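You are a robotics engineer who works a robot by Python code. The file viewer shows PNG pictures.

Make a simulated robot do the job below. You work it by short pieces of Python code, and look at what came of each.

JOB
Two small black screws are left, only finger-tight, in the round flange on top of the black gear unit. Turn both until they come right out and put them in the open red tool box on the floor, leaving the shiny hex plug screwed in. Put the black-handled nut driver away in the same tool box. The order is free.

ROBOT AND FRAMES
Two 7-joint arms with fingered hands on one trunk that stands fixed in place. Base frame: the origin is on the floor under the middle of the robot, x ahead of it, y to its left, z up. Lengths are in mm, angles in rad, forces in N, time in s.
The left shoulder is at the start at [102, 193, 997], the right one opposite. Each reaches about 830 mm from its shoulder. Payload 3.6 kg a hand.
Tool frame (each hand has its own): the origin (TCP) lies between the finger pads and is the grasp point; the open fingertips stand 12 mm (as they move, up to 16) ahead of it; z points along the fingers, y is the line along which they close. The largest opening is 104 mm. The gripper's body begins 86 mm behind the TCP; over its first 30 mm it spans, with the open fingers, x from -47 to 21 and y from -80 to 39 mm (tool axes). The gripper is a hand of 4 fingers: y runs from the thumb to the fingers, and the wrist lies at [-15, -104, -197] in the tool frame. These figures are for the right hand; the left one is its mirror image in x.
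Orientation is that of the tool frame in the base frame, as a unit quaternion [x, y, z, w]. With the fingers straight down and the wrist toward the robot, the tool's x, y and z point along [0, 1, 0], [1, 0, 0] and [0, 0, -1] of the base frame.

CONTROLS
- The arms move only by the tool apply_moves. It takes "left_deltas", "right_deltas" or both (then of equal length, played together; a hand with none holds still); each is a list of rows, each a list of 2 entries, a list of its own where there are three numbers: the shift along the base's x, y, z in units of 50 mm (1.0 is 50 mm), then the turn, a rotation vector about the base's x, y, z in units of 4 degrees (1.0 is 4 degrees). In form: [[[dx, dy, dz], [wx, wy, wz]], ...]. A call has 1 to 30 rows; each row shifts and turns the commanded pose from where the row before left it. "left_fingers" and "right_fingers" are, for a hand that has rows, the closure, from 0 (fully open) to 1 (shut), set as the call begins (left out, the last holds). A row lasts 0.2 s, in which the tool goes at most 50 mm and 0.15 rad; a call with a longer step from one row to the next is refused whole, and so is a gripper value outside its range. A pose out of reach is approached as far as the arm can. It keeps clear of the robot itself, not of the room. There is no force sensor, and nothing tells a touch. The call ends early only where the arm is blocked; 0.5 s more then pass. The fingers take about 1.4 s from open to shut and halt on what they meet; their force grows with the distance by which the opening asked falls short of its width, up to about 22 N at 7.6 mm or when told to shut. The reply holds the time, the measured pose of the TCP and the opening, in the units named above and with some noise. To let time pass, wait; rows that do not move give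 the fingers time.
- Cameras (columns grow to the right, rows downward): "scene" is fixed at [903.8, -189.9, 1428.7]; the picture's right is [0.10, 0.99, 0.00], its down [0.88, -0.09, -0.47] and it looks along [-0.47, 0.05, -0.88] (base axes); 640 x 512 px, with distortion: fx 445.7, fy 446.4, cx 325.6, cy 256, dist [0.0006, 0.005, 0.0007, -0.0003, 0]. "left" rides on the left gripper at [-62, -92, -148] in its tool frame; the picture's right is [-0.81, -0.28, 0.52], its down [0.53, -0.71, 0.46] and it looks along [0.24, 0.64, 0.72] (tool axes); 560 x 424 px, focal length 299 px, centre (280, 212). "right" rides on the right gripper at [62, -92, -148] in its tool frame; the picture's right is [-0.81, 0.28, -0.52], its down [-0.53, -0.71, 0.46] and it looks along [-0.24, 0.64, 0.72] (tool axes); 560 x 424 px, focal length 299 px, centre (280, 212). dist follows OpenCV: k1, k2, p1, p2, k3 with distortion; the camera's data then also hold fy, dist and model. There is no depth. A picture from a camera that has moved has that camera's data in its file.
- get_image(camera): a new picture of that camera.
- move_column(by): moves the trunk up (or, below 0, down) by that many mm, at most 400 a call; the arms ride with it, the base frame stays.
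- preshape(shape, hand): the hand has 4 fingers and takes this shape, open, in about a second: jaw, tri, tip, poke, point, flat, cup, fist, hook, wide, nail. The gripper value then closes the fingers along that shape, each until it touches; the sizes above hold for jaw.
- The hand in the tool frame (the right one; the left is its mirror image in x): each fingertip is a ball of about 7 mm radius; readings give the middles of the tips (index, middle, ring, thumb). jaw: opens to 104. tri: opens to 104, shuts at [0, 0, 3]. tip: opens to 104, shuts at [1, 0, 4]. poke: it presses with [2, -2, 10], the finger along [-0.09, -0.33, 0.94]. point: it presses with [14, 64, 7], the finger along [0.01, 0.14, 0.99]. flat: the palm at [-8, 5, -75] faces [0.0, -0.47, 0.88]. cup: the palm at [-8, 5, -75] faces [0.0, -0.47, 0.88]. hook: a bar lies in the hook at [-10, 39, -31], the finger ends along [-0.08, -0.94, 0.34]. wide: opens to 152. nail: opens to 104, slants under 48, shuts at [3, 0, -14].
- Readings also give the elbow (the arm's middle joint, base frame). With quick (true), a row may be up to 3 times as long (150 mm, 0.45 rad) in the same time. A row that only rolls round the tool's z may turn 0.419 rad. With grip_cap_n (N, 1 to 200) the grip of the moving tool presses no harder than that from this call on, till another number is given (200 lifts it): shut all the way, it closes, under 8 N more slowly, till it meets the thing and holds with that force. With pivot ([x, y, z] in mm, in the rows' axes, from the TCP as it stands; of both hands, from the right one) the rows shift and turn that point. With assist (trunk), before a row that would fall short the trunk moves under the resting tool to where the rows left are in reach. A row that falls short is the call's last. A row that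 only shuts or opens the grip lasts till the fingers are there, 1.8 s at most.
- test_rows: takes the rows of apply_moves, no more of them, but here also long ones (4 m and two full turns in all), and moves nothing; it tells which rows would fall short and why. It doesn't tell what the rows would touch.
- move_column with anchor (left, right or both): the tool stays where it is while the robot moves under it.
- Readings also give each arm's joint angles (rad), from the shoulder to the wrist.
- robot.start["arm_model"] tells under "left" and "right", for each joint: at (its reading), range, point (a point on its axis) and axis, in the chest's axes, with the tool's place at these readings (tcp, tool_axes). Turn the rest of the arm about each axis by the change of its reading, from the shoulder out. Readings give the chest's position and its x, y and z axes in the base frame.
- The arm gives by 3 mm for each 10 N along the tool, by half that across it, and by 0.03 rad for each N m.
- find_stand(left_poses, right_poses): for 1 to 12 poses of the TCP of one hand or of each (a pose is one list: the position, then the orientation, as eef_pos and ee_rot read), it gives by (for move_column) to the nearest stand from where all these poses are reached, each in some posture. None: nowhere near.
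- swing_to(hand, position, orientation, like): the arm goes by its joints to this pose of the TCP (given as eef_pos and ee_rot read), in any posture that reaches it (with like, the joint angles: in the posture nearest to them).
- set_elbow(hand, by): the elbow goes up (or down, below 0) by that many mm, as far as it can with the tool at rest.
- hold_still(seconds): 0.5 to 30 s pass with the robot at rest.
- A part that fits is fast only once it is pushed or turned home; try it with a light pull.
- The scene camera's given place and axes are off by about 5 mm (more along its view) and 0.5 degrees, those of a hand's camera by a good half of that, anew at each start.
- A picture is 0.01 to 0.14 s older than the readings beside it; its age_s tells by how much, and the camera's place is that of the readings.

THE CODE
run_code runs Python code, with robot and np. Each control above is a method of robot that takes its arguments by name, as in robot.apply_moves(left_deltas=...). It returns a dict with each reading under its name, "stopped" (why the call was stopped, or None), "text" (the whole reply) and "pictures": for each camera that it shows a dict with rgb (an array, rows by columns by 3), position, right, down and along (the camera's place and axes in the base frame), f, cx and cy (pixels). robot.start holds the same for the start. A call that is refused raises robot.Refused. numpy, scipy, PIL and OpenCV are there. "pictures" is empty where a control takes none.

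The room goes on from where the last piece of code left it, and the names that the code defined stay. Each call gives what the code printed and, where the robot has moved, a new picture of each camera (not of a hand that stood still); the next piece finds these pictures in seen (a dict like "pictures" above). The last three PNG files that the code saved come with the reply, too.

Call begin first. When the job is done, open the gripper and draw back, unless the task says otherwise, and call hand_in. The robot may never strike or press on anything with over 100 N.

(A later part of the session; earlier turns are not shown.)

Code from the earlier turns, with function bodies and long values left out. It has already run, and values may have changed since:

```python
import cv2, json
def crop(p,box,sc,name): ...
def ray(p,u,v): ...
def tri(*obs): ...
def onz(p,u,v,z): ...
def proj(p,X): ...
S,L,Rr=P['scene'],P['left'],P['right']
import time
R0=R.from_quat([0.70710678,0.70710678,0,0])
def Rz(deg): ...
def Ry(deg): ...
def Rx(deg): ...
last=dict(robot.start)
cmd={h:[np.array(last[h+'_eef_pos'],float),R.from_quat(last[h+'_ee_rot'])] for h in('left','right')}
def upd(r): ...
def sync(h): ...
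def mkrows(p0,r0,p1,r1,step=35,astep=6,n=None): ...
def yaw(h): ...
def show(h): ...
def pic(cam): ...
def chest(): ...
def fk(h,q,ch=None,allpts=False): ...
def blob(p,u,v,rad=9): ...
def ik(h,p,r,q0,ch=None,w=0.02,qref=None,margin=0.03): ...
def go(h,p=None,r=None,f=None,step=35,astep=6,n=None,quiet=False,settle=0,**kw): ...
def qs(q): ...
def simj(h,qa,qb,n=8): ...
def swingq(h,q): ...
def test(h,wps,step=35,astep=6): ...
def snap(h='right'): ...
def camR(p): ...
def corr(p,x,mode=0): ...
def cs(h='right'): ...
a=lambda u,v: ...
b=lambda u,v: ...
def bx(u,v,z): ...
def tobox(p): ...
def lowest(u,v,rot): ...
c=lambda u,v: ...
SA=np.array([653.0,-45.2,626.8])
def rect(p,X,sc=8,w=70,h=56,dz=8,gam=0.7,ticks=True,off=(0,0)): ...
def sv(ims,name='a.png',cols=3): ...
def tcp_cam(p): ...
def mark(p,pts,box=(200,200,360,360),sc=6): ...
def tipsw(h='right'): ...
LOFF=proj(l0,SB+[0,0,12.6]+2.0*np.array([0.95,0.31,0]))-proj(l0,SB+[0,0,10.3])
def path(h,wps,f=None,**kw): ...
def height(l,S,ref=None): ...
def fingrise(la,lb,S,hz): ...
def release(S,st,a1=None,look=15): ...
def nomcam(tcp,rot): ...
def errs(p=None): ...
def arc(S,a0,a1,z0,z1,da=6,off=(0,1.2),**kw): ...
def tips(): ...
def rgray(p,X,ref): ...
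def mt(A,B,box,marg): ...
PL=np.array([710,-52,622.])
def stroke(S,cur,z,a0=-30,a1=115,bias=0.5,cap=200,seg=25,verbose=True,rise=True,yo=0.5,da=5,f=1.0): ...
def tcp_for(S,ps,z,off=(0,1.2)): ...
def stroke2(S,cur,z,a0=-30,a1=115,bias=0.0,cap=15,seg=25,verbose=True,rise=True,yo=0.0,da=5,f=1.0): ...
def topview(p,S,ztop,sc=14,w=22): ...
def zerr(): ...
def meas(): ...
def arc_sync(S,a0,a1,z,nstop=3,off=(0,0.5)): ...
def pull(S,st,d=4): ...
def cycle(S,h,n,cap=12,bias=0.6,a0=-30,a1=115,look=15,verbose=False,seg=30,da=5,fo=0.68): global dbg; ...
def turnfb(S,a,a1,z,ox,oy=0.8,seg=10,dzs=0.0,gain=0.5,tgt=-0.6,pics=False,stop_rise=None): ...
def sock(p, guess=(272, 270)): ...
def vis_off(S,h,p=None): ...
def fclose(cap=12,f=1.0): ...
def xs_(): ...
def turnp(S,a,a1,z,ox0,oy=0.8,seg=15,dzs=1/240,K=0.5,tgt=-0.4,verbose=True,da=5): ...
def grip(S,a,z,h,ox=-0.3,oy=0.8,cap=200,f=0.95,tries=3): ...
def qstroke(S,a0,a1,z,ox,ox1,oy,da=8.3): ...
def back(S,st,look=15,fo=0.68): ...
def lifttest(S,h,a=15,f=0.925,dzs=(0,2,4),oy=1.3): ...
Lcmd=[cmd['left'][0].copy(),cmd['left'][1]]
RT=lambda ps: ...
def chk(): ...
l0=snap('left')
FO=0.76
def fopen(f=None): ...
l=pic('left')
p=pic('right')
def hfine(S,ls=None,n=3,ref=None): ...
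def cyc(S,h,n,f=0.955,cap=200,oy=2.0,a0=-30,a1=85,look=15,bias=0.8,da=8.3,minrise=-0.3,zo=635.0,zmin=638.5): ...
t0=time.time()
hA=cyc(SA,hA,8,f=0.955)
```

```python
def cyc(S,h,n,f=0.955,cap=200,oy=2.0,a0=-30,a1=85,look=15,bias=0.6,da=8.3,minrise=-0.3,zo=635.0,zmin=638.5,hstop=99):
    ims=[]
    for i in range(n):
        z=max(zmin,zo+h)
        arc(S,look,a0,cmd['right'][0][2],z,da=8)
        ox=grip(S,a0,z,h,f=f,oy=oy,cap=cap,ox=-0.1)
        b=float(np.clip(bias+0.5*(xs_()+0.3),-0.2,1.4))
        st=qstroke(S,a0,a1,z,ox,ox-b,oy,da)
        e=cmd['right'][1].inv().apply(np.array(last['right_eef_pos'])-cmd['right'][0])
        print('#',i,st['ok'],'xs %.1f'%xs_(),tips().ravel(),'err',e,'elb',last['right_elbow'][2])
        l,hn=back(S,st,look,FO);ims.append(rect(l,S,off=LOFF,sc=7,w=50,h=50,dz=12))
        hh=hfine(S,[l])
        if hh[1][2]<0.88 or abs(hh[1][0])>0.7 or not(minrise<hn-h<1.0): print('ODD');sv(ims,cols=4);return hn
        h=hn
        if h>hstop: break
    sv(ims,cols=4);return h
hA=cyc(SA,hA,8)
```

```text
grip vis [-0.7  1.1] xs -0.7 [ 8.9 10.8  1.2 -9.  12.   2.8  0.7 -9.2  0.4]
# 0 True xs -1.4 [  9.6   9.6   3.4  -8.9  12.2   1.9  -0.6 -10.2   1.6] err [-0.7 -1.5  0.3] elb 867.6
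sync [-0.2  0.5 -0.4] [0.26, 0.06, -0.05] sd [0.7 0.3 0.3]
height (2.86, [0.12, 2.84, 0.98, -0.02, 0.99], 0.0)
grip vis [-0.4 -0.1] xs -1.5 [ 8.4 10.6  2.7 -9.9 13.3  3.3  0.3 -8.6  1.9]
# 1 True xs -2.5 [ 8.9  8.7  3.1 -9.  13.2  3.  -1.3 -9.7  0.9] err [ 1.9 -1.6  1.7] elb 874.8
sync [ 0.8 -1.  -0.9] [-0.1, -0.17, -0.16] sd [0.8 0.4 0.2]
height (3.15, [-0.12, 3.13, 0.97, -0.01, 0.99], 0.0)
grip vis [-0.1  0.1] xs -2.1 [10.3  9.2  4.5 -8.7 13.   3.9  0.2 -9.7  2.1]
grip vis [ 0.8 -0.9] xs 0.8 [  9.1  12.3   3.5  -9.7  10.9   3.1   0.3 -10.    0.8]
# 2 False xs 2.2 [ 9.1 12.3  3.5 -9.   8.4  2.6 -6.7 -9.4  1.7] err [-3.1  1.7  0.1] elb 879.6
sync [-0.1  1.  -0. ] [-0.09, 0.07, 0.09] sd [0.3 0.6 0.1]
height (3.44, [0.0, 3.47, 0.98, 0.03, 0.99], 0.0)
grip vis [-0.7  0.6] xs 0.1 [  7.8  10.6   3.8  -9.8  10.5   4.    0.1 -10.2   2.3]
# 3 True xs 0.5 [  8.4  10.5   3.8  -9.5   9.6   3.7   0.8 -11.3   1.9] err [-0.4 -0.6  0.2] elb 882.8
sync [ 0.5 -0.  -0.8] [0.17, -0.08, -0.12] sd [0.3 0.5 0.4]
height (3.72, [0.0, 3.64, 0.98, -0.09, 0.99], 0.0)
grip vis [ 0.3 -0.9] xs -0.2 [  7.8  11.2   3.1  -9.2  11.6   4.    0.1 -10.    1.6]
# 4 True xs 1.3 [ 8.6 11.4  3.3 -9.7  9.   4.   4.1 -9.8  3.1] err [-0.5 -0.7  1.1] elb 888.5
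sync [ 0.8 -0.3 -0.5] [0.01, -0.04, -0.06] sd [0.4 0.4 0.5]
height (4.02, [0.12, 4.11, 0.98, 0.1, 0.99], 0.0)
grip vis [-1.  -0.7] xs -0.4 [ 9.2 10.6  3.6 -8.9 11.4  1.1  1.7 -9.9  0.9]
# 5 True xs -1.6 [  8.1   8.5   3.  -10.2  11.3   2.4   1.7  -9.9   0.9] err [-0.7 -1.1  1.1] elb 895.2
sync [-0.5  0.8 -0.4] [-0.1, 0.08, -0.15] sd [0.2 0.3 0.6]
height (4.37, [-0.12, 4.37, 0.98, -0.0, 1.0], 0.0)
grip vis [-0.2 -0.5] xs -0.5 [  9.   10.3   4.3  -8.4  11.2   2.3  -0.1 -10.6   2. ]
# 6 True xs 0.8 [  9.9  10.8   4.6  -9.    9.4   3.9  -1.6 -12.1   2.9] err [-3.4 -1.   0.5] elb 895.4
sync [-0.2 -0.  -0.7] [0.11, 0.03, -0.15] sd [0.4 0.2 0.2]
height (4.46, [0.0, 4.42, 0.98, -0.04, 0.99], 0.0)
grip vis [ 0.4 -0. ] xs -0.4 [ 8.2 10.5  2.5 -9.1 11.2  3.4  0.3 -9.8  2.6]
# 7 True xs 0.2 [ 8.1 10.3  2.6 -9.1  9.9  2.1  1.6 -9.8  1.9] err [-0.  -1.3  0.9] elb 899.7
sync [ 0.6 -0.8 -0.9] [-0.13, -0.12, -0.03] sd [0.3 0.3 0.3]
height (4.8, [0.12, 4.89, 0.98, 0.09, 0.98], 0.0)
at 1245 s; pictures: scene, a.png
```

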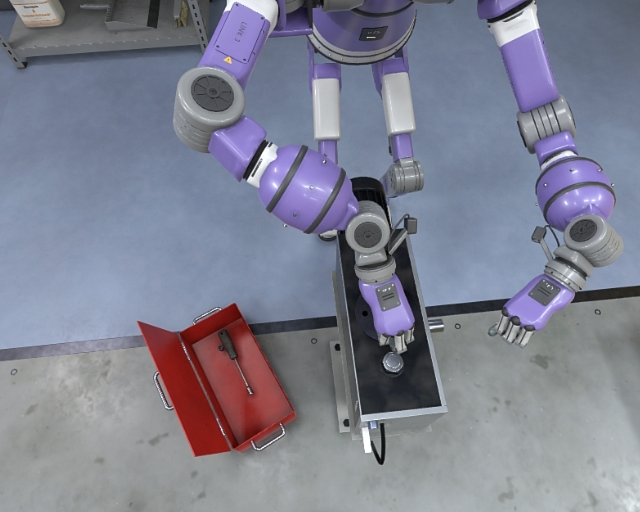

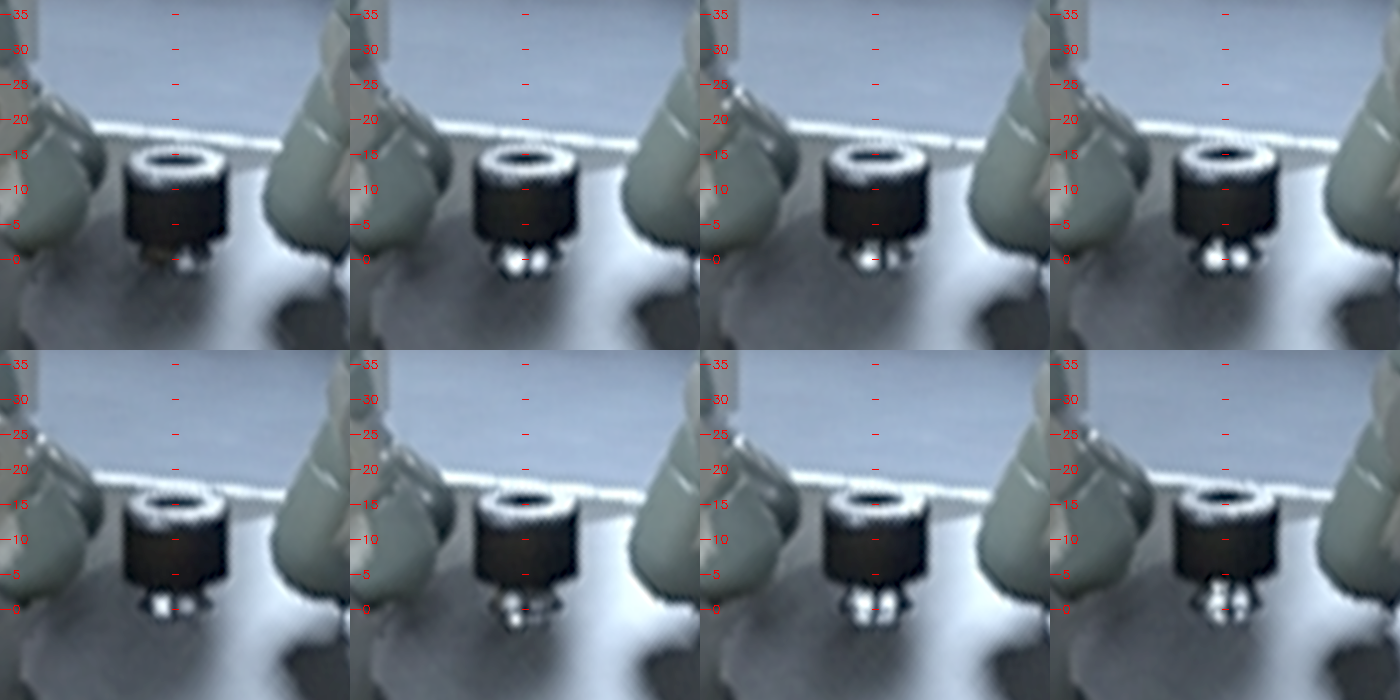

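```python
hA=cyc(SA,hA,8)
```

```text
grip vis [ 0.2 -1.1] xs -1.3 [  8.5   9.3   4.6  -9.8  11.7   2.9   0.4 -11.    1.8]
# 0 True xs -2.1 [ 8.3  7.9  4.2 -9.8 11.7  2.9  4.4 -9.5  2.2] err [1.  0.  1.4] elb 898.4
sync [ 0.3  0.2 -0.2] [-0.02, 0.05, -0.12] sd [0.6 0.7 0.2]
height (4.98, [0.0, 5.01, 0.98, 0.03, 0.99], 0.0)
grip vis [ 0.7 -0.8] xs 0.0 [  9.6  10.9   3.8  -8.8  10.9   3.1   0.1 -11.    1.9]
# 1 True xs 0.3 [  8.9  10.4   2.8  -9.7   9.9   2.2   1.7 -11.1   2.8] err [-0.7 -0.7  1.2] elb 897.8
sync [ 1.3 -0.9 -0.7] [0.07, -0.01, -0.05] sd [0.6 0.5 0.9]
height (5.23, [0.0, 5.26, 0.97, 0.03, 0.99], 0.0)
grip vis [ 0.7 -2. ] xs 0.4 [  8.9  11.1   3.6  -9.3  10.3   4.1   0.3 -10.8   2.5]
# 2 True xs -0.3 [  9.6   9.7   4.4  -9.2  10.2   3.1   1.1 -11.1   1.7] err [-1.3 -0.6 -0. ] elb 898.6
sync [ 0.  -0.9 -0.2] [-0.0, -0.13, -0.1] sd [0.6 0.4 0.2]
height (5.51, [0.0, 5.52, 0.97, 0.01, 1.0], 0.0)
grip vis [ 0.4 -0.5] xs -1.3 [  9.    9.4   4.2  -9.4  11.7   3.1   0.2 -10.5   2.2]
# 3 False xs -3.1 [ 7.8  6.7  3.5 -8.9 12.2  3.2  7.6 -6.5  0.8] err [2.3 0.9 2.3] elb 897.5
sync [ 0.6 -0.3 -0.6] [0.1, 0.02, -0.17] sd [0.5 0.4 0.4]
height (5.66, [0.12, 5.75, 0.97, 0.09, 0.99], 0.0)
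grip vis [ 0.1 -0.3] xs -0.2 [  8.6  10.7   4.1  -9.2  11.1   4.3   0.1 -11.4   2.1]
# 4 True xs 0.0 [  8.5   9.1   4.6  -8.8   9.1   3.8   1.9 -10.8   1.6] err [0.2 0.2 0.7] elb 903.0
sync [-0.1  0.4 -0.2] [-0.04, 0.03, 0.02] sd [0.8 0.5 0.5]
height (6.01, [0.12, 6.12, 0.97, 0.11, 0.98], 0.0)
grip vis [-0.8 -0.1] xs 0.2 [  9.2  11.3   3.7  -9.2  10.9   3.8  -0.5 -11.    1.5]
# 5 True xs -2.5 [  8.6   6.4   3.3  -9.2  10.9   3.8   3.7 -10.5   2.1] err [2.1 1.9 1.1] elb 901.1
sync [ 0.9  0.8 -1.1] [-0.03, -0.15, -0.24] sd [0.6 0.2 0.1]
height (6.07, [0.12, 6.22, 0.97, 0.14, 0.98], 0.0)
grip vis [-0.3 -0.8] xs 1.6 [  8.2  12.4   4.4 -10.2   9.5   3.   -0.1 -11.3   1.5]
grip vis [-0.  -0.5] xs -0.6 [  9.1   9.8   3.3  -9.3  10.8   3.5   0.3 -11.1   1.8]
# 6 True xs -0.9 [ 8.7  9.1  3.2 -9.3 10.8  3.5 -0.3 -9.7  2.1] err [ 1.5 -0.4 -0.3] elb 899.1
sync [0.4 0.1 0. ] [-0.07, 0.17, 0.15] sd [0.3 0.4 0.6]
height (6.41, [0.0, 6.58, 0.98, 0.17, 0.98], 0.0)
grip vis [-0.1 -0.3] xs -0.4 [  9.5  10.7   3.4 -10.4  11.5   3.   -0.3  -9.8   2.1]
# 7 True xs -0.8 [  9.2   8.8   1.9  -8.8  10.3   2.9   0.9 -11.4   2.2] err [-0.2 -0.2  0.8] elb 899.6
sync [-0.2 -1.7 -1.3] [-0.05, 0.0, -0.08] sd [0.5 0.1 0.6]
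height (6.67, [0.12, 6.8, 0.98, 0.13, 0.98], 0.0)
at 1355 s; pictures: scene, a.png
```

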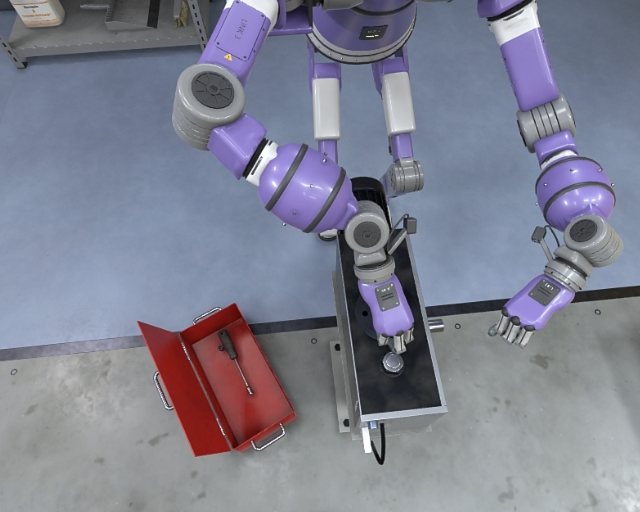

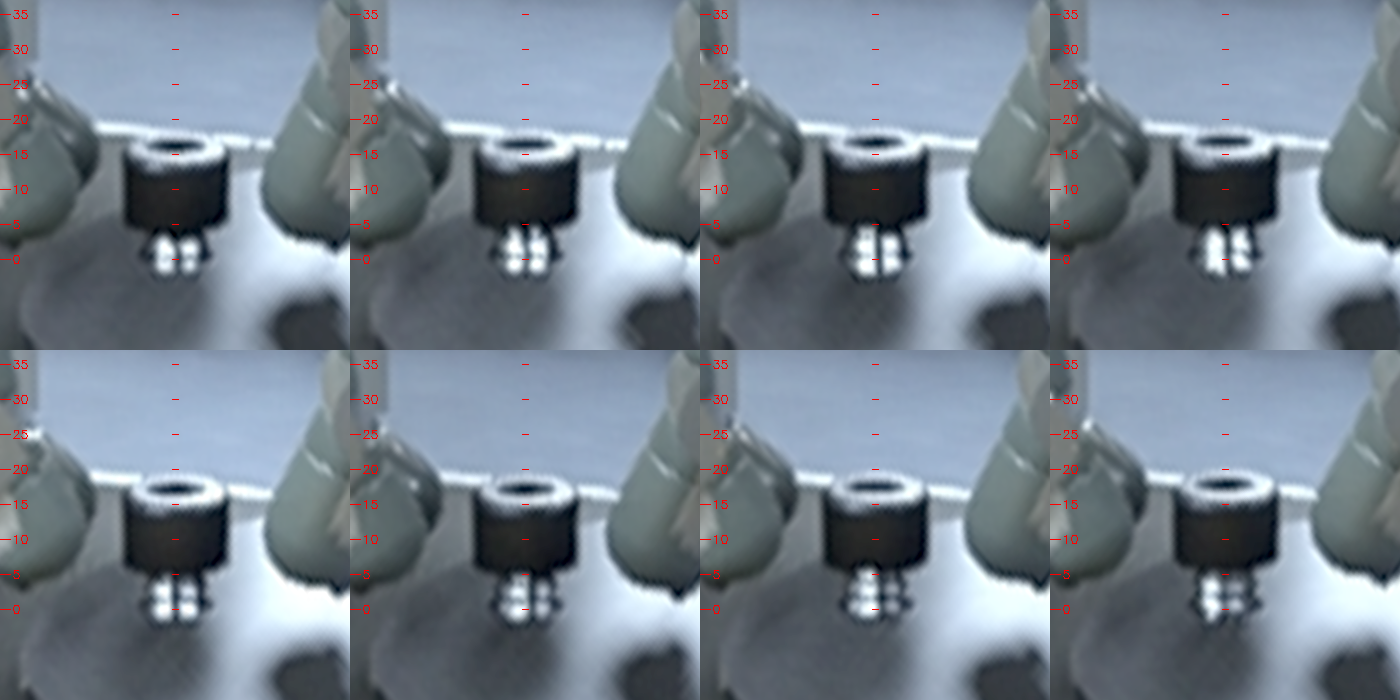

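```python
hA=cyc(SA,hA,8,hstop=8.3)
```

```text
grip vis [1.2 0.8] xs -0.5 [  7.8  10.6   4.1  -8.8  11.5   3.7   0.  -11.7   2. ]
# 0 True xs -0.4 [  8.6   9.    3.4  -9.2   9.8   2.8   1.9 -10.9   1.4] err [ 0.1 -1.2 -0.3] elb 898.5
sync [-0.1  0.7  0.2] [0.27, -0.08, -0.11] sd [0.6 0.1 0.3]
height (6.77, [0.12, 6.94, 0.98, 0.17, 0.98], 0.0)
grip vis [ 0.6 -1.1] xs 0.4 [  9.3  11.4   3.8  -8.7  10.6   3.2   0.5 -10.5   1.7]
# 1 True xs -2.1 [ 8.5  8.2  2.8 -8.5 11.9  3.2  3.9 -8.8  2.8] err [0.2 0.9 1.7] elb 902.1
sync [ 0.3 -0.9 -1.4] [-0.22, 0.08, -0.23] sd [0.5 0.4 0.4]
height (6.96, [0.12, 7.08, 0.98, 0.13, 0.98], 0.0)
grip vis [ 0.9 -0. ] xs -0.6 [  8.4  11.2   3.5  -8.5  12.2   3.2  -0.1 -11.3   1.8]
# 2 True xs -0.5 [  9.8   9.8   3.3  -8.7  10.7   2.8   1.2 -10.9   1.5] err [-0.9 -1.2  0.4] elb 896.6
sync [-0.2  0.1 -0.8] [0.15, -0.03, 0.04] sd [0.7 0.3 0.1]
height (7.19, [0.12, 7.35, 0.97, 0.16, 0.98], 0.0)
grip vis [-0.2 -0.1] xs 0.2 [  8.6  11.5   4.5  -8.6  11.1   4.6   0.9 -11.2   1.3]
# 3 True xs -0.9 [  9.    9.5   2.7  -8.6  11.1   4.6   0.9 -11.2   1.3] err [ 1.2 -0.4 -0.1] elb 899.3
sync [ 0.3 -0.3 -0.4] [-0.15, -0.01, -0.19] sd [0.7 0.4 0.2]
height (7.51, [0.0, 7.62, 0.98, 0.11, 0.98], 0.0)
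grip vis [0.2 0.1] xs 0.0 [  8.1  10.6   2.4  -8.4  10.6   3.    0.1 -11.1   1.8]
# 4 True xs 0.1 [  9.1  10.5   3.8 -10.1  10.4   1.8   2.6 -11.7   2.8] err [-1.1 -0.7 -2.2] elb 898.7
sync [ 0.1  0.4 -0.5] [-0.11, 0.05, -0.07] sd [0.5 0.4 1. ]
height (7.76, [0.12, 8.1, 0.98, 0.33, 0.98], 0.0)
grip vis [-0.7  0.8] xs 0.2 [  9.4  11.4   3.1  -9.2  11.1   3.3   0.8 -11.2   2. ]
# 5 False xs 2.2 [  9.1  10.8   4.2  -9.2   6.8   3.1 -10.   -3.7   0.5] err [-3.4  0.6  0.2] elb 900.5
sync [-0.2  0.4  1.1] [0.09, -0.02, -0.09] sd [0.5 0.4 0.2]
height (8.02, [0.12, 8.15, 0.98, 0.12, 0.98], 0.0)
grip vis [ 1.5 -0.1] xs 0.4 [  8.8  11.3   3.9 -10.6  10.6   3.1  -0.6 -11.8   1.6]
# 6 True xs 0.3 [  8.8  11.3   3.9  -9.4  10.8   3.3  -1.9 -12.    1.8] err [-1.3 -0.9 -1.5] elb 900.1
sync [-0.2 -1.4 -1.6] [-0.05, 0.04, 0.01] sd [0.2 0.4 0.6]
height (8.18, [0.12, 8.32, 0.97, 0.14, 0.98], 0.0)
grip vis [ 1.4 -0.3] xs 0.4 [  8.2  11.8   4.3 -10.7  11.1   4.2  -0.1 -10.2   2.6]
# 7 False xs 4.5 [ 9.3 12.9  4.8 -9.1  4.8  1.9 -7.3 -6.8  1.2] err [-5.2  0.9 -3. ] elb 900.6
sync [ 0.2 -0.3  0.2] [0.14, 0.07, 0.0] sd [0.3 0.2 0.6]
height (8.29, [0.0, 8.74, 0.97, 0.45, 0.98], 0.0)
at 1457 s; pictures: scene, a.png
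```

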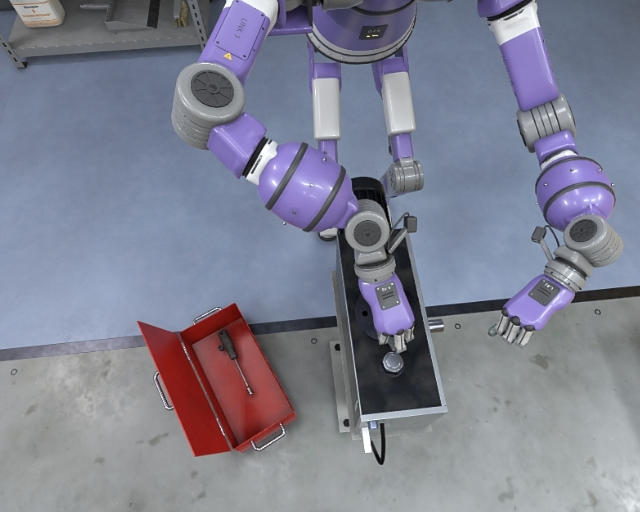

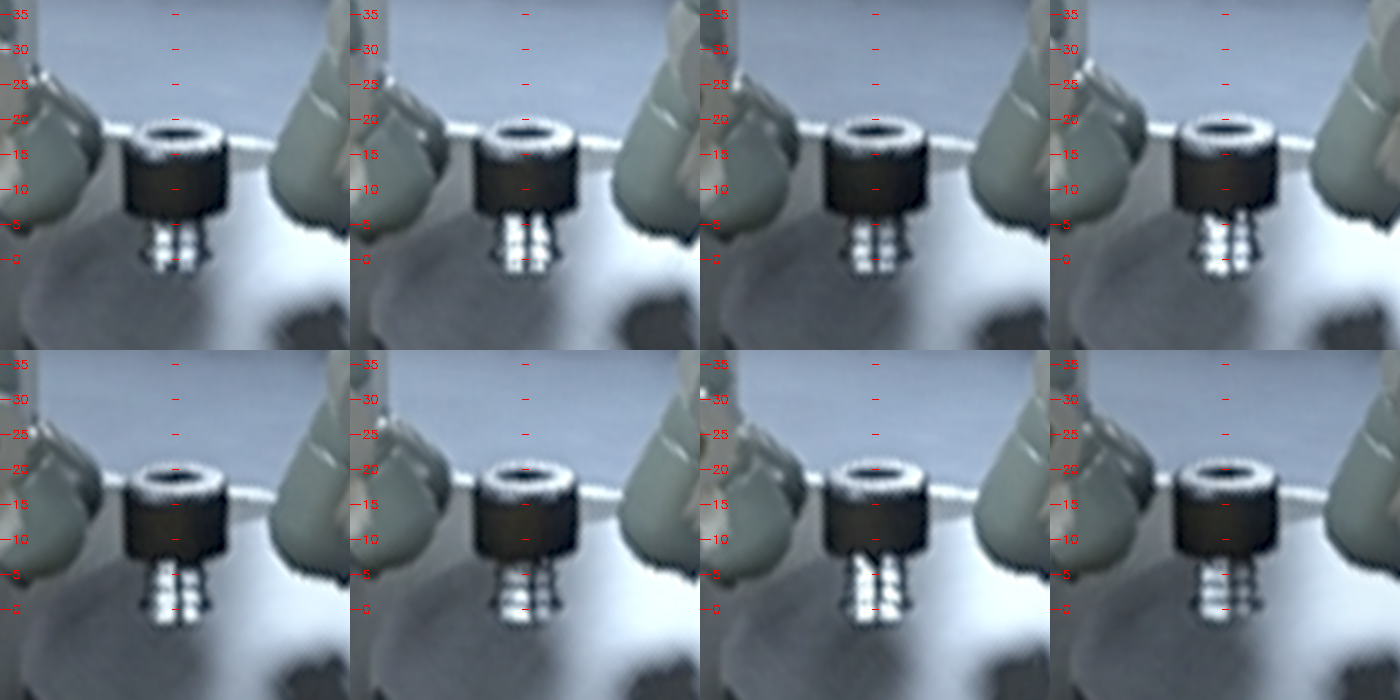

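```python
for k in range(4):
    hA=cyc(SA,hA,2 if k==0 else 1,f=0.95)
    st=lifttest(SA,hA)
    if st['free']: print('FREE');break
    st['z']-=3;l,hA=back(SA,st,15,FO)
```

```text
grip vis [ 0.3 -1.3] xs 0.9 [  7.8  12.1   4.   -9.6  10.5   2.9   1.3 -10.8   1.7]
# 0 True xs 0.7 [  9.8  11.4   2.2 -10.1  10.1   2.5   1.4  -9.5   2.2] err [-0.8 -0.6  0.4] elb 897.4
sync [-0.3 -0.1 -1. ] [0.04, -0.17, -0.2] sd [0.6 0.4 0.4]
height (8.61, [0.0, 9.0, 0.98, 0.39, 0.98], 0.0)
grip vis [-0.5  0.3] xs 0.1 [  9.   11.3   3.3 -10.2  11.2   2.7   1.  -10.4   2.4]
# 1 False xs -2.6 [  7.7   9.1   2.8  -8.   13.7   4.2  -5.7 -10.1   2.2] err [ 0.1  0.3 -0.3] elb 901.8
sync [0.2 1.2 0.5] [-0.07, -0.03, -0.05] sd [0.7 0.4 0.3]
height (8.9, [-0.38, 8.84, 0.98, -0.05, 0.99], 0.0)
grip vis [ 0.7 -1.3] xs -0.9 [  7.3  10.4   2.6  -8.2  12.1   2.9   0.7 -10.5   1.9]
0 z 643.0 [  7.3  10.4   2.6  -8.2  12.1   2.9   0.7 -10.5   1.9] (9.8, [-0.12, 9.88, 0.95, 0.08, 0.99], 0.0)
2 z 645.1 [  7.8  11.    4.1  -8.2  12.1   2.9   0.5 -11.1   3.2] (11.93, [-1.12, 12.08, 0.95, 0.15, 0.98], 0.0)
4 z 647.2 [  9.2  10.7   2.6  -8.2  12.1   2.9   0.5 -11.1   3.2] (13.77, [-1.75, 13.85, 0.93, 0.08, 0.99], 0.0)
FREE
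at 1487 s; pictures: scene, right, a.png, lift.png
```

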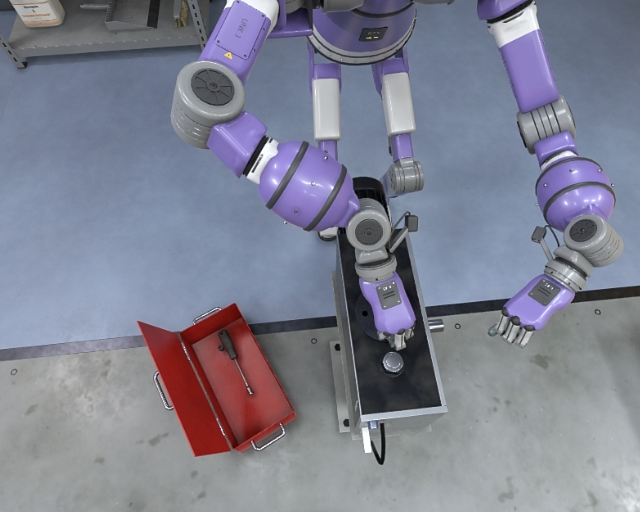

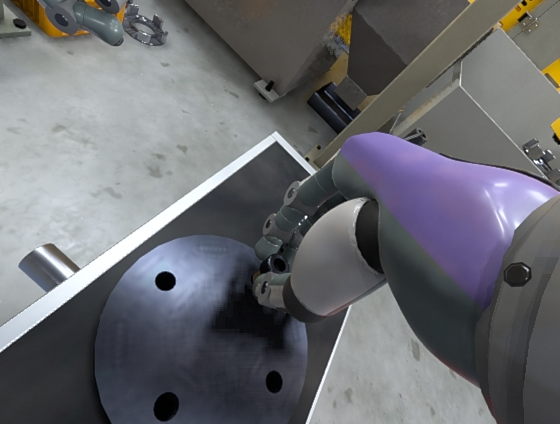

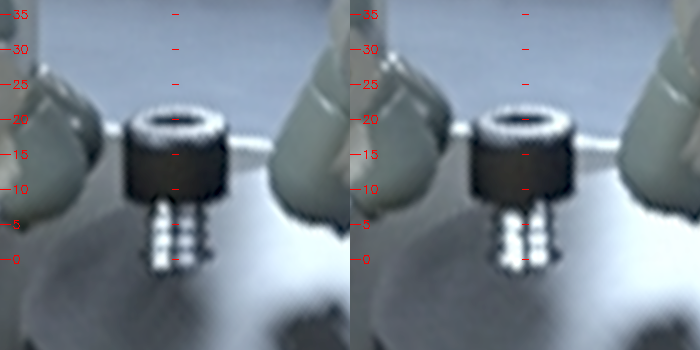

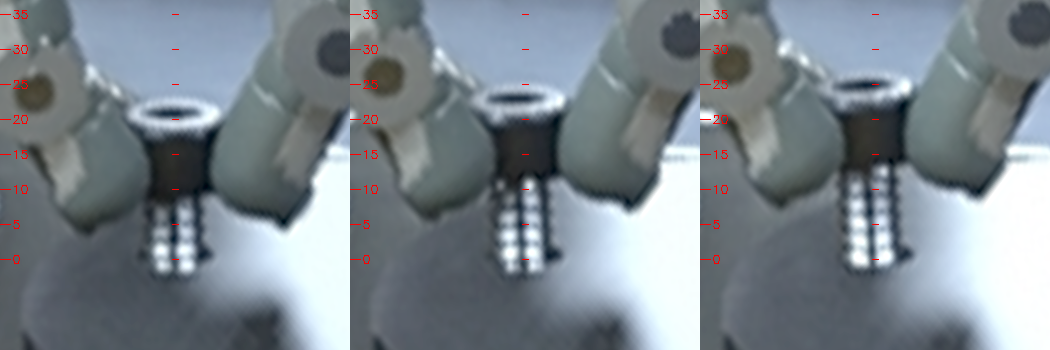

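```python
path('right',[tcp_for(SA,15,st['z']+2,(st['off'][0],2.2)),tcp_for(SA,15,st['z']+4,(st['off'][0],2.5))]);chk()
ims=[rect(pic('left'),SA,off=LOFF,sc=7,w=50,h=50,dz=18)];ims2=[mark(pic('right'),[],box=(240,230,310,310),sc=5)]
go('left',Lcmd[0]+[-30,90,40],step=25);chk()
upd(robot.hold_still(seconds=5));chk();ims2.append(mark(pic('right'),[],box=(240,230,310,310),sc=5))
go('right',cmd['right'][0]+[0,0,12],step=4);chk()
ims.append(rect(pic('left'),SA,off=LOFF,sc=7,w=50,h=50,dz=22));ims2.append(mark(pic('right'),[],box=(240,230,310,310),sc=5))
sv(ims);sv(ims2,'b.png')
```

```text
grip 9.2 [  9.3  11.4   3.8  -8.2  12.1   2.9   0.5 -11.1   3.2] [278.6 265.4   1.3]
left t 1489.3 pos [661.2 245.7 688. ] cmd [659.6 246.5 686.8] rerr [0.2 0.1 0.1] yaw -62.7 w 96.3 q [1.23, 0.64, -0.19, 1.41, 1.45, -1.1, -1.16] elb [262.5 375.5 764.9]
   grip 10.6 [  9.3  11.4   3.8  -8.2  12.1   2.9   0.2 -11.1   3.1] [278.6 265.4   1.2]
   grip 9.5 [  9.3  11.4   3.8  -8.2  12.1   2.9   0.2 -11.1   3.1] [278.9 266.1   1.2]
right t 1495.4 pos [651.5 -45.5 663.6] cmd [650.5 -45.6 663.9] rerr [-0.2 -0.1  0.2] yaw 15.2 w 10.3 q [2.31, 0.47, -2.01, 1.59, 0.87, -0.79, 1.27] elb [ 400.9 -312.2  968.2]
   grip 10.3 [  7.8  10.3   4.   -6.9  11.9   1.4   0.2 -11.1   3.1] [278.1 265.9   1.1]
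at 1495 s; pictures: scene, right, left, a.png, b.png
```

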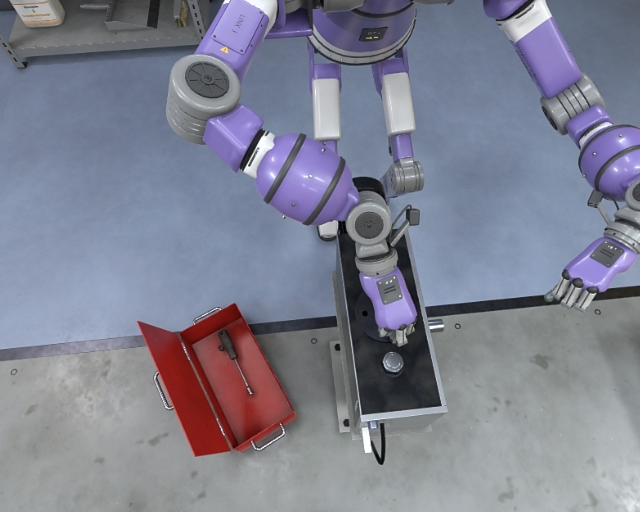

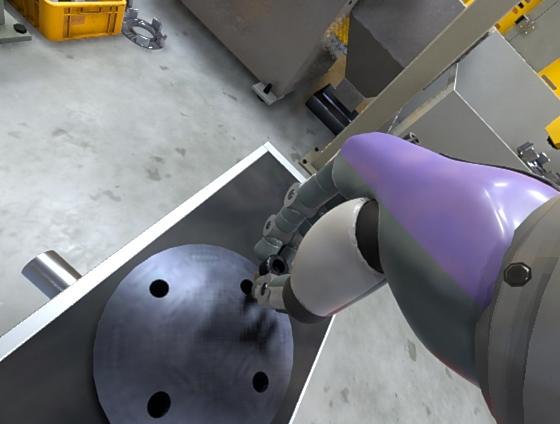

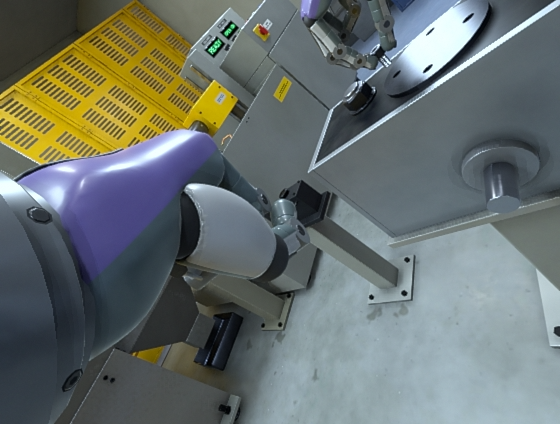

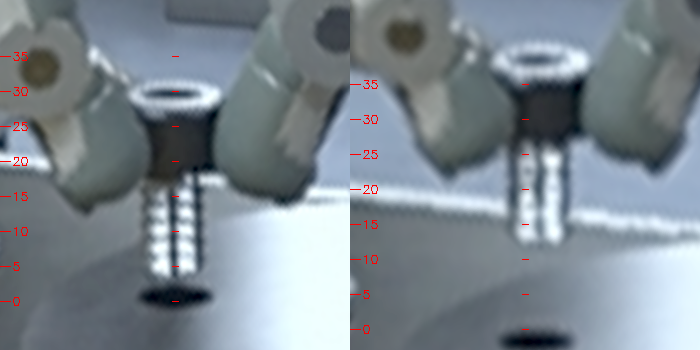

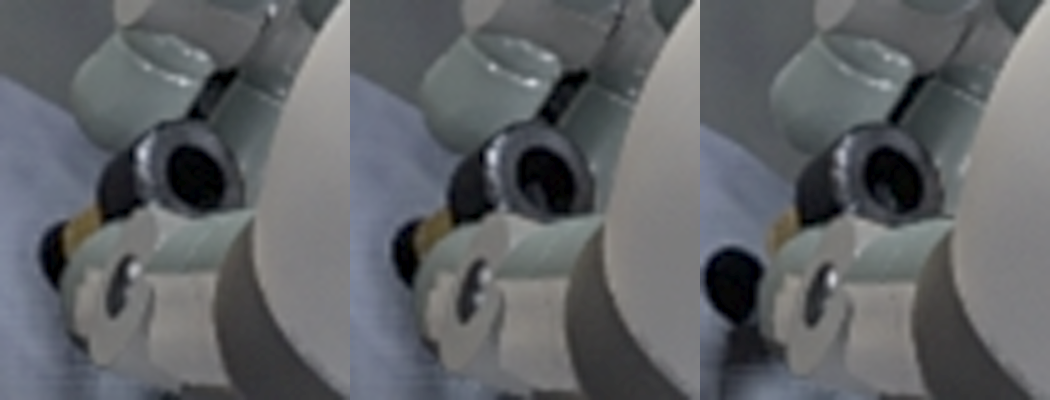

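```python
go('right',[635,-50,700],step=15)
r=upd(robot.set_elbow(hand='right',by=-130));chk()
go('right',[540,-410,690],RT(-15),step=30);chk()
go('right',bx(110,100,600),RT(-58),step=30);chk()
r=upd(robot.move_column(by=float(last['trunk travel left (down, up)'][0])));sync('left');print(r['stopped'],last['trunk travel left (down, up)'])
cmd['right'][0]=meas()[0];chk()
go('right',bx(100,112,170),Rz(-58)*R0,step=30);chk()
print(test('right',[(bx(97,110,77),Rz(-58)*R0)],step=10))
```

```text
right t 1496.5 pos [637.1 -49.3 699.1] cmd [635. -50. 700.] rerr [-0.2  0.1  0.1] yaw 15.1 w 9.1 q [2.39, 0.53, -2.0, 1.7, 0.93, -0.84, 1.26] elb [ 390.3 -328.3  991.9]
   grip 10.4 [  9.   11.1   3.8  -8.7  11.8   3.1   0.2 -13.3   2.6] [278.1 266.1   1. ]
right t 1501.1 pos [ 541.  -409.5  689. ] cmd [ 540. -410.  690.] rerr [-0.1 -0.1  0.1] yaw -14.9 w 9.2 q [1.55, 1.46, -1.11, 1.94, 0.83, -0.91, 1.0] elb [ 163.4 -497.6  942.1]
   grip 9.2 [  9.   11.1   3.8  -8.7  11.8   3.1   0.7 -12.    3. ] [277.6 265.6   1.8]
right t 1503.2 pos [ 492.6 -465.9  599.7] cmd [ 491.3 -465.   600. ] rerr [ 0.1 -0.2 -0.3] yaw -58.3 w 8.9 q [1.42, 1.35, -1.22, 1.86, 0.52, -1.27, 1.83] elb [ 182.3 -490.3  909.9]
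   grip 8.9 [  8.9  10.6   3.9  -8.7  11.8   3.1   0.7 -12.    3. ] [278.1 266.1   1. ]
None [0.0, 536.0]
   grip 10.4 [  9.3  10.6   2.4  -8.7  11.8   3.1   0.7 -12.    3. ] [278.1 266.4   1.1]
right t 1508.4 pos [ 489.6 -479.7  169.5] cmd [ 487.5 -480.1  170. ] rerr [ 0.3 -0.  -0.1] yaw -58.1 w 7.5 q [0.92, 0.85, -0.71, 1.22, 0.08, -0.84, 1.76] elb [ 203.7 -414.8  560.7]
   grip 7.5 [  8.6  11.5   3.9  -9.3  11.8   4.1   0.7 -12.    3. ] [276.9 266.1   1.1]
10 rows
every row is in reach
right fingertips at the last pose, as now bent (base frame): [[497.0, -484.0, 72.0], [482.0, -494.0, 72.0], [460.0, -489.0, 140.0], [477.0, -469.0, 73.0]]
at 1508 s; pictures: scene, right, left
```

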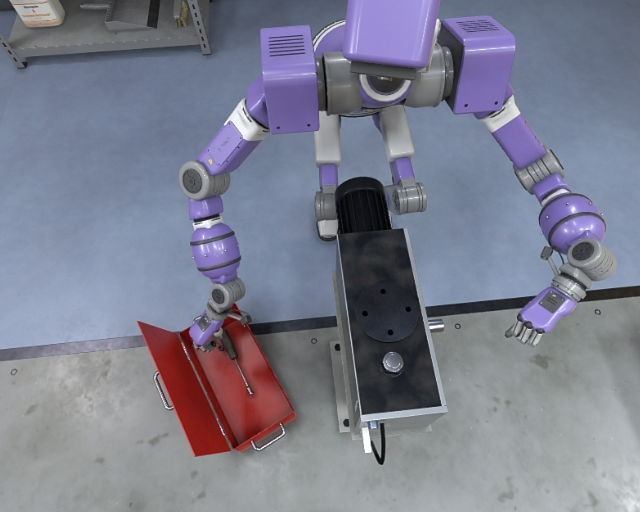

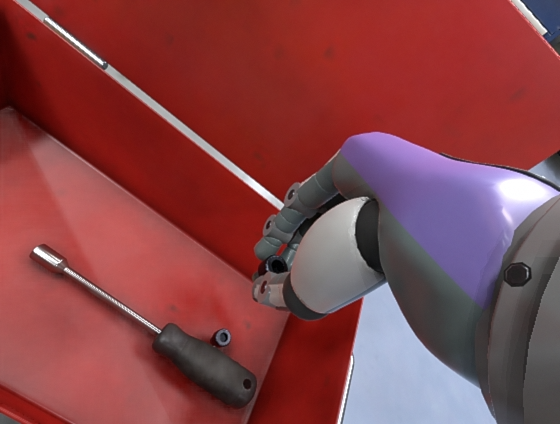

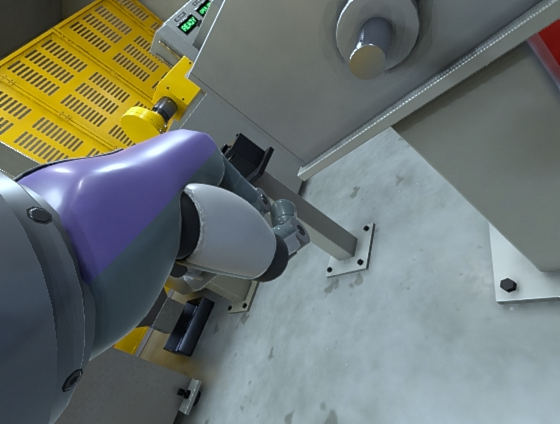

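```python
go('right',bx(98,110,110),Rz(-58)*R0,step=15)
go('right',bx(97,109,75),Rz(-58)*R0,step=8);chk()
fopen(0.72);upd(robot.hold_still(seconds=1.0))
p=pic('right');sv([p['rgb']])
go('right',bx(100,105,190),step=12)
crop(pic('right'),(0,180,330,424),3,'b.png')
```

```text
right t 1509.9 pos [ 483.7 -479.4  109.9] cmd [ 484.8 -479.2  110. ] rerr [ 0.3 -0.  -0.1] yaw -58.1 w 9.2 q [1.01, 0.68, -0.76, 0.86, -0.03, -0.64, 1.8] elb [ 229.5 -376.2  526.3]
right t 1511.4 pos [ 482.9 -479.6   72.2] cmd [ 483.5 -478.7   75. ] rerr [ 0.3 -0.  -0.1] yaw -58.1 w 8.6 q [1.14, 0.5, -0.76, 0.42, -0.17, -0.41, 1.86] elb [ 268.3 -323.   509.6]
   grip 8.6 [  8.6  11.5   3.9  -9.3  11.8   4.1   0.7 -12.    3. ] [277.4 265.9   1. ]
right t 1516.4 pos [ 483.4 -474.3  189.8] cmd [ 484.4 -473.8  190. ] rerr [ 0.1  0.  -0.1] yaw -58.1 w 28.3 q [0.88, 0.92, -0.69, 1.36, 0.1, -0.92, 1.78] elb [ 194.  -430.5  570.6]
at 1516 s; pictures: scene, right, a.png, b.png
```

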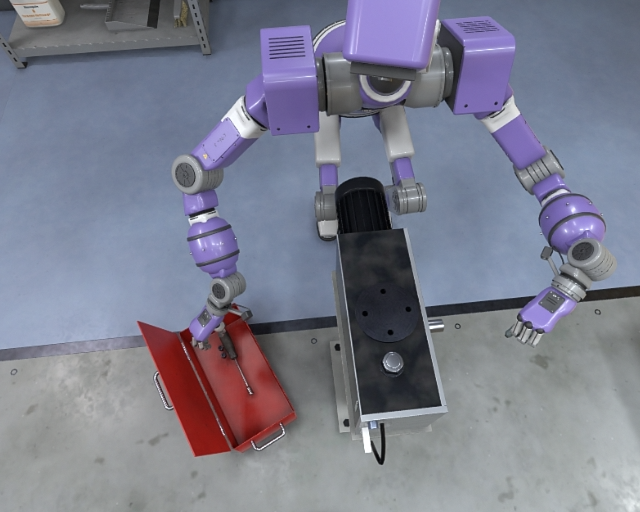

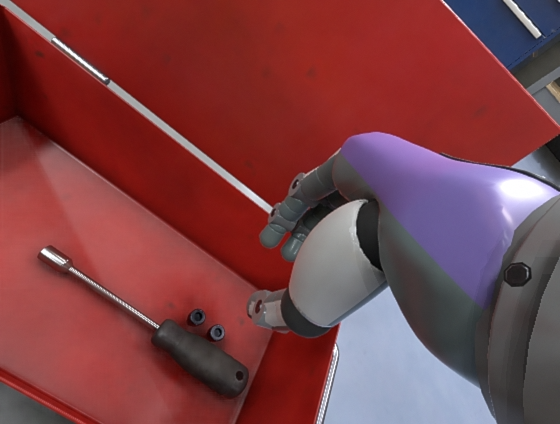

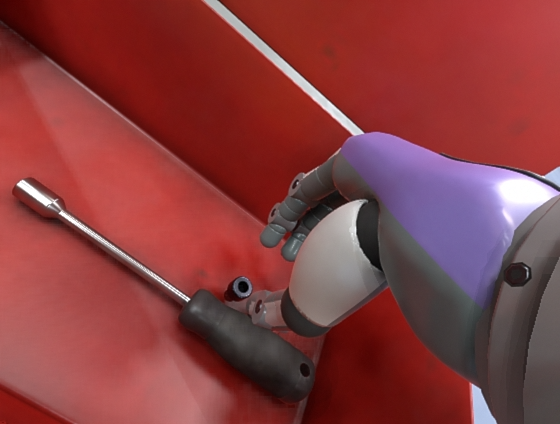

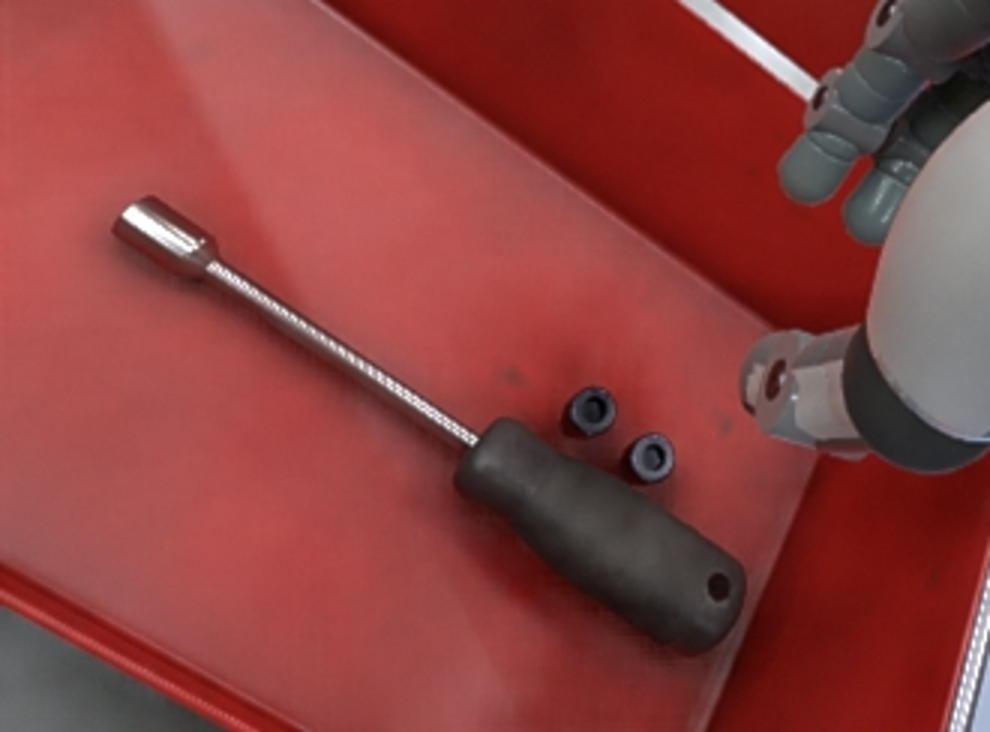

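```python
go('right',bx(95,90,420),step=35)
r=upd(robot.move_column(by=220));sync('left');cmd['right'][0]=meas()[0]
go('right',[500,-340,800],R0)
go('left',[520,320,830],R0)
for hnd in('right','left'): upd(robot.preshape(shape='jaw',hand=hnd))
upd(robot.hold_still(seconds=2))
print(last['right_grip_width'],last['left_grip_width'])
sc=pic('scene')
def cr(p,b,s): return cv2.resize(p['rgb'][b[1]:b[3],b[0]:b[2]],None,fx=s,fy=s,interpolation=cv2.INTER_CUBIC)
sv([cr(S,(345,275,435,385),7),cr(sc,(345,275,435,385),7)])
sv([cr(S,(130,295,305,465),4),cr(sc,(130,295,305,465),4)],'b.png')
```

```text
right t 1518.3 pos [ 474.5 -463.1  420. ] cmd [ 473.5 -462.4  420. ] rerr [ 0.1 -0.1 -0.1] yaw -58.1 w 28.3 q [0.72, 1.59, -0.47, 2.11, 0.57, -1.21, 1.93] elb [ 185.  -504.3  762.3]
right t 1524.2 pos [ 501.8 -337.7  800.7] cmd [ 500. -340.  800.] rerr [0.  0.  0.2] yaw 0.2 w 28.3 q [0.99, 1.35, -0.17, 2.16, 1.1, -1.28, 0.64] elb [ 150.8 -496.2  932. ]
left t 1526.9 pos [521.1 319.6 832.5] cmd [520. 320. 830.] rerr [ 0.  -0.2  0.2] yaw 0.2 w 96.3 q [1.19, 0.93, -0.05, 2.11, 0.92, -1.74, 0.46] elb [220.6 444.7 843.2]
96.3 98.0
at 1531 s; pictures: scene, right, left, a.png, b.png
```

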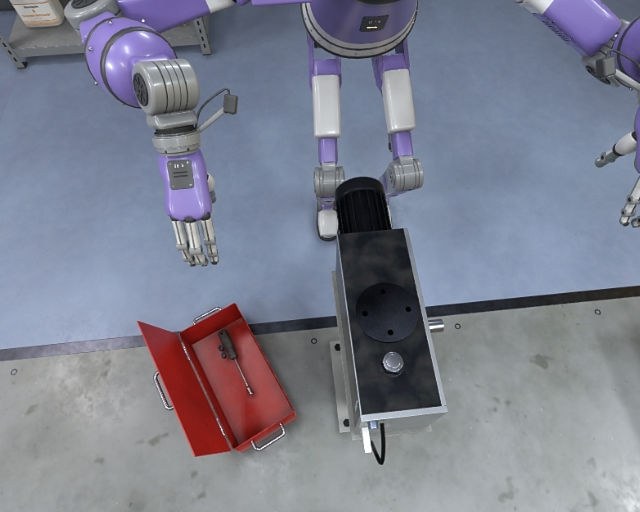

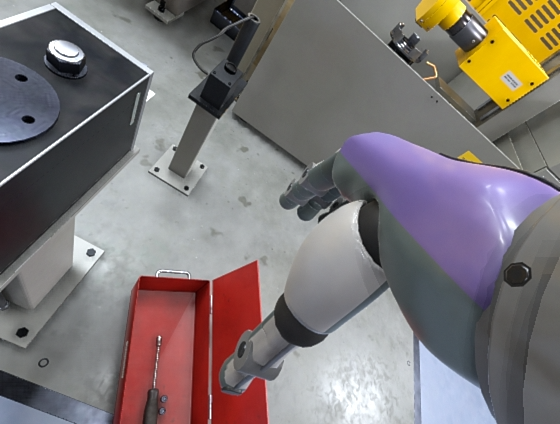

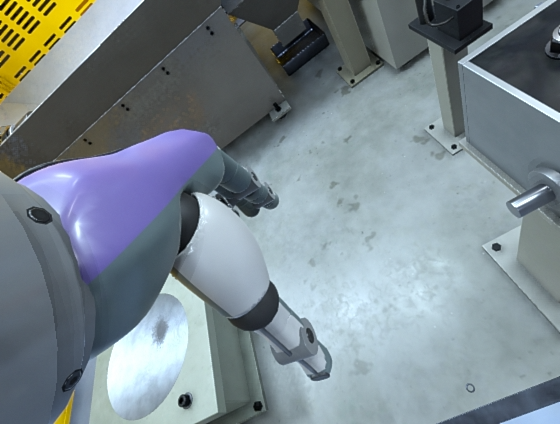

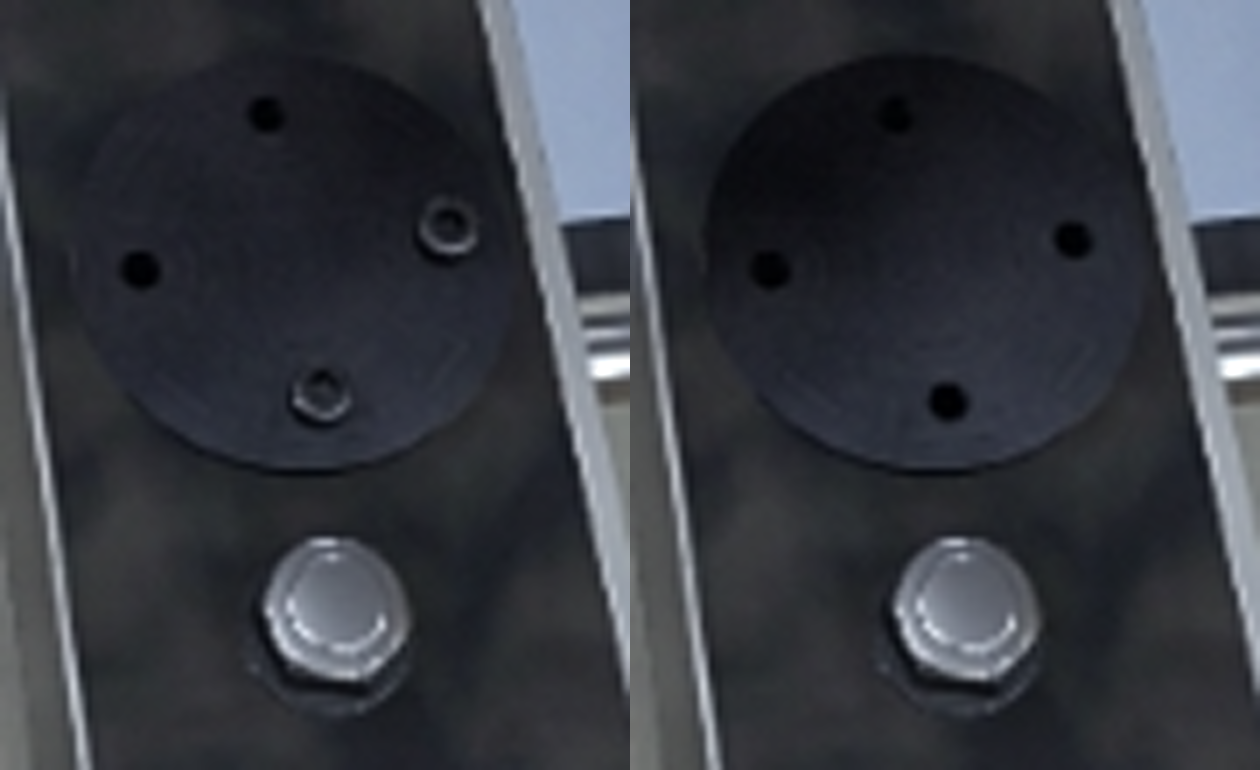

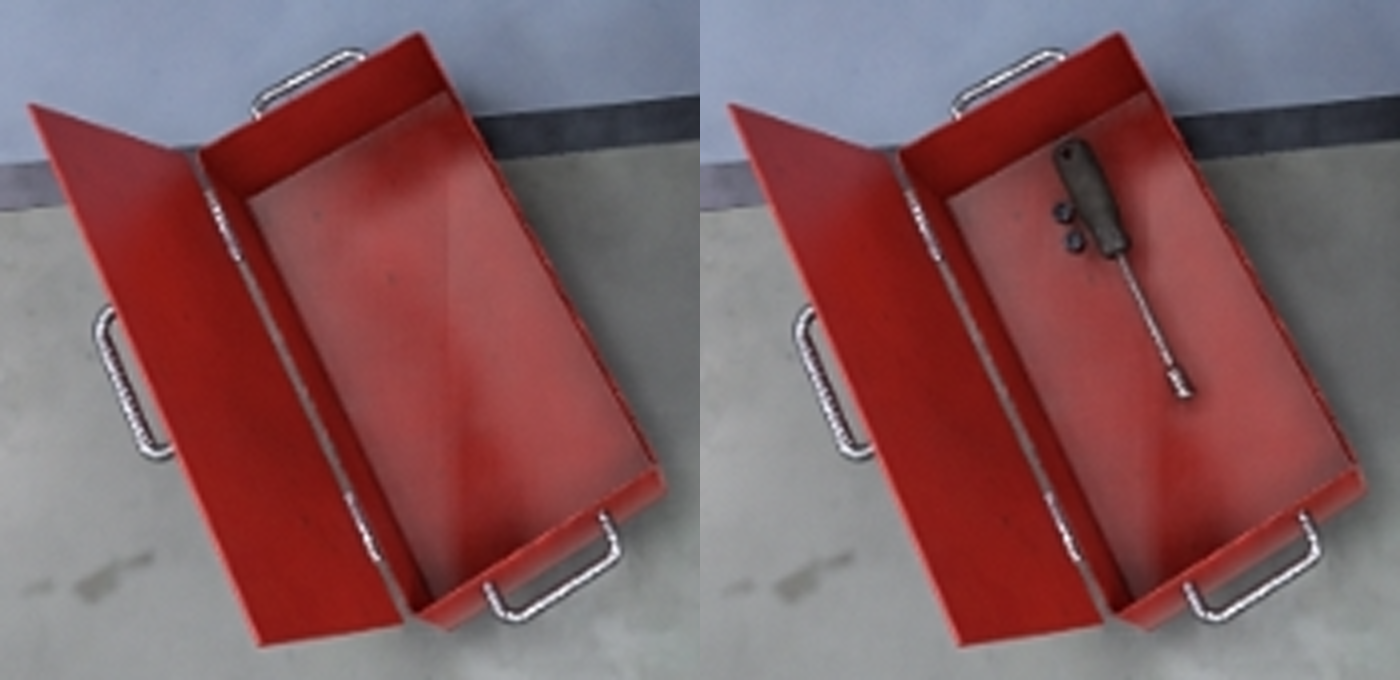

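Request:
hand_in()

```text
Handed in.
```

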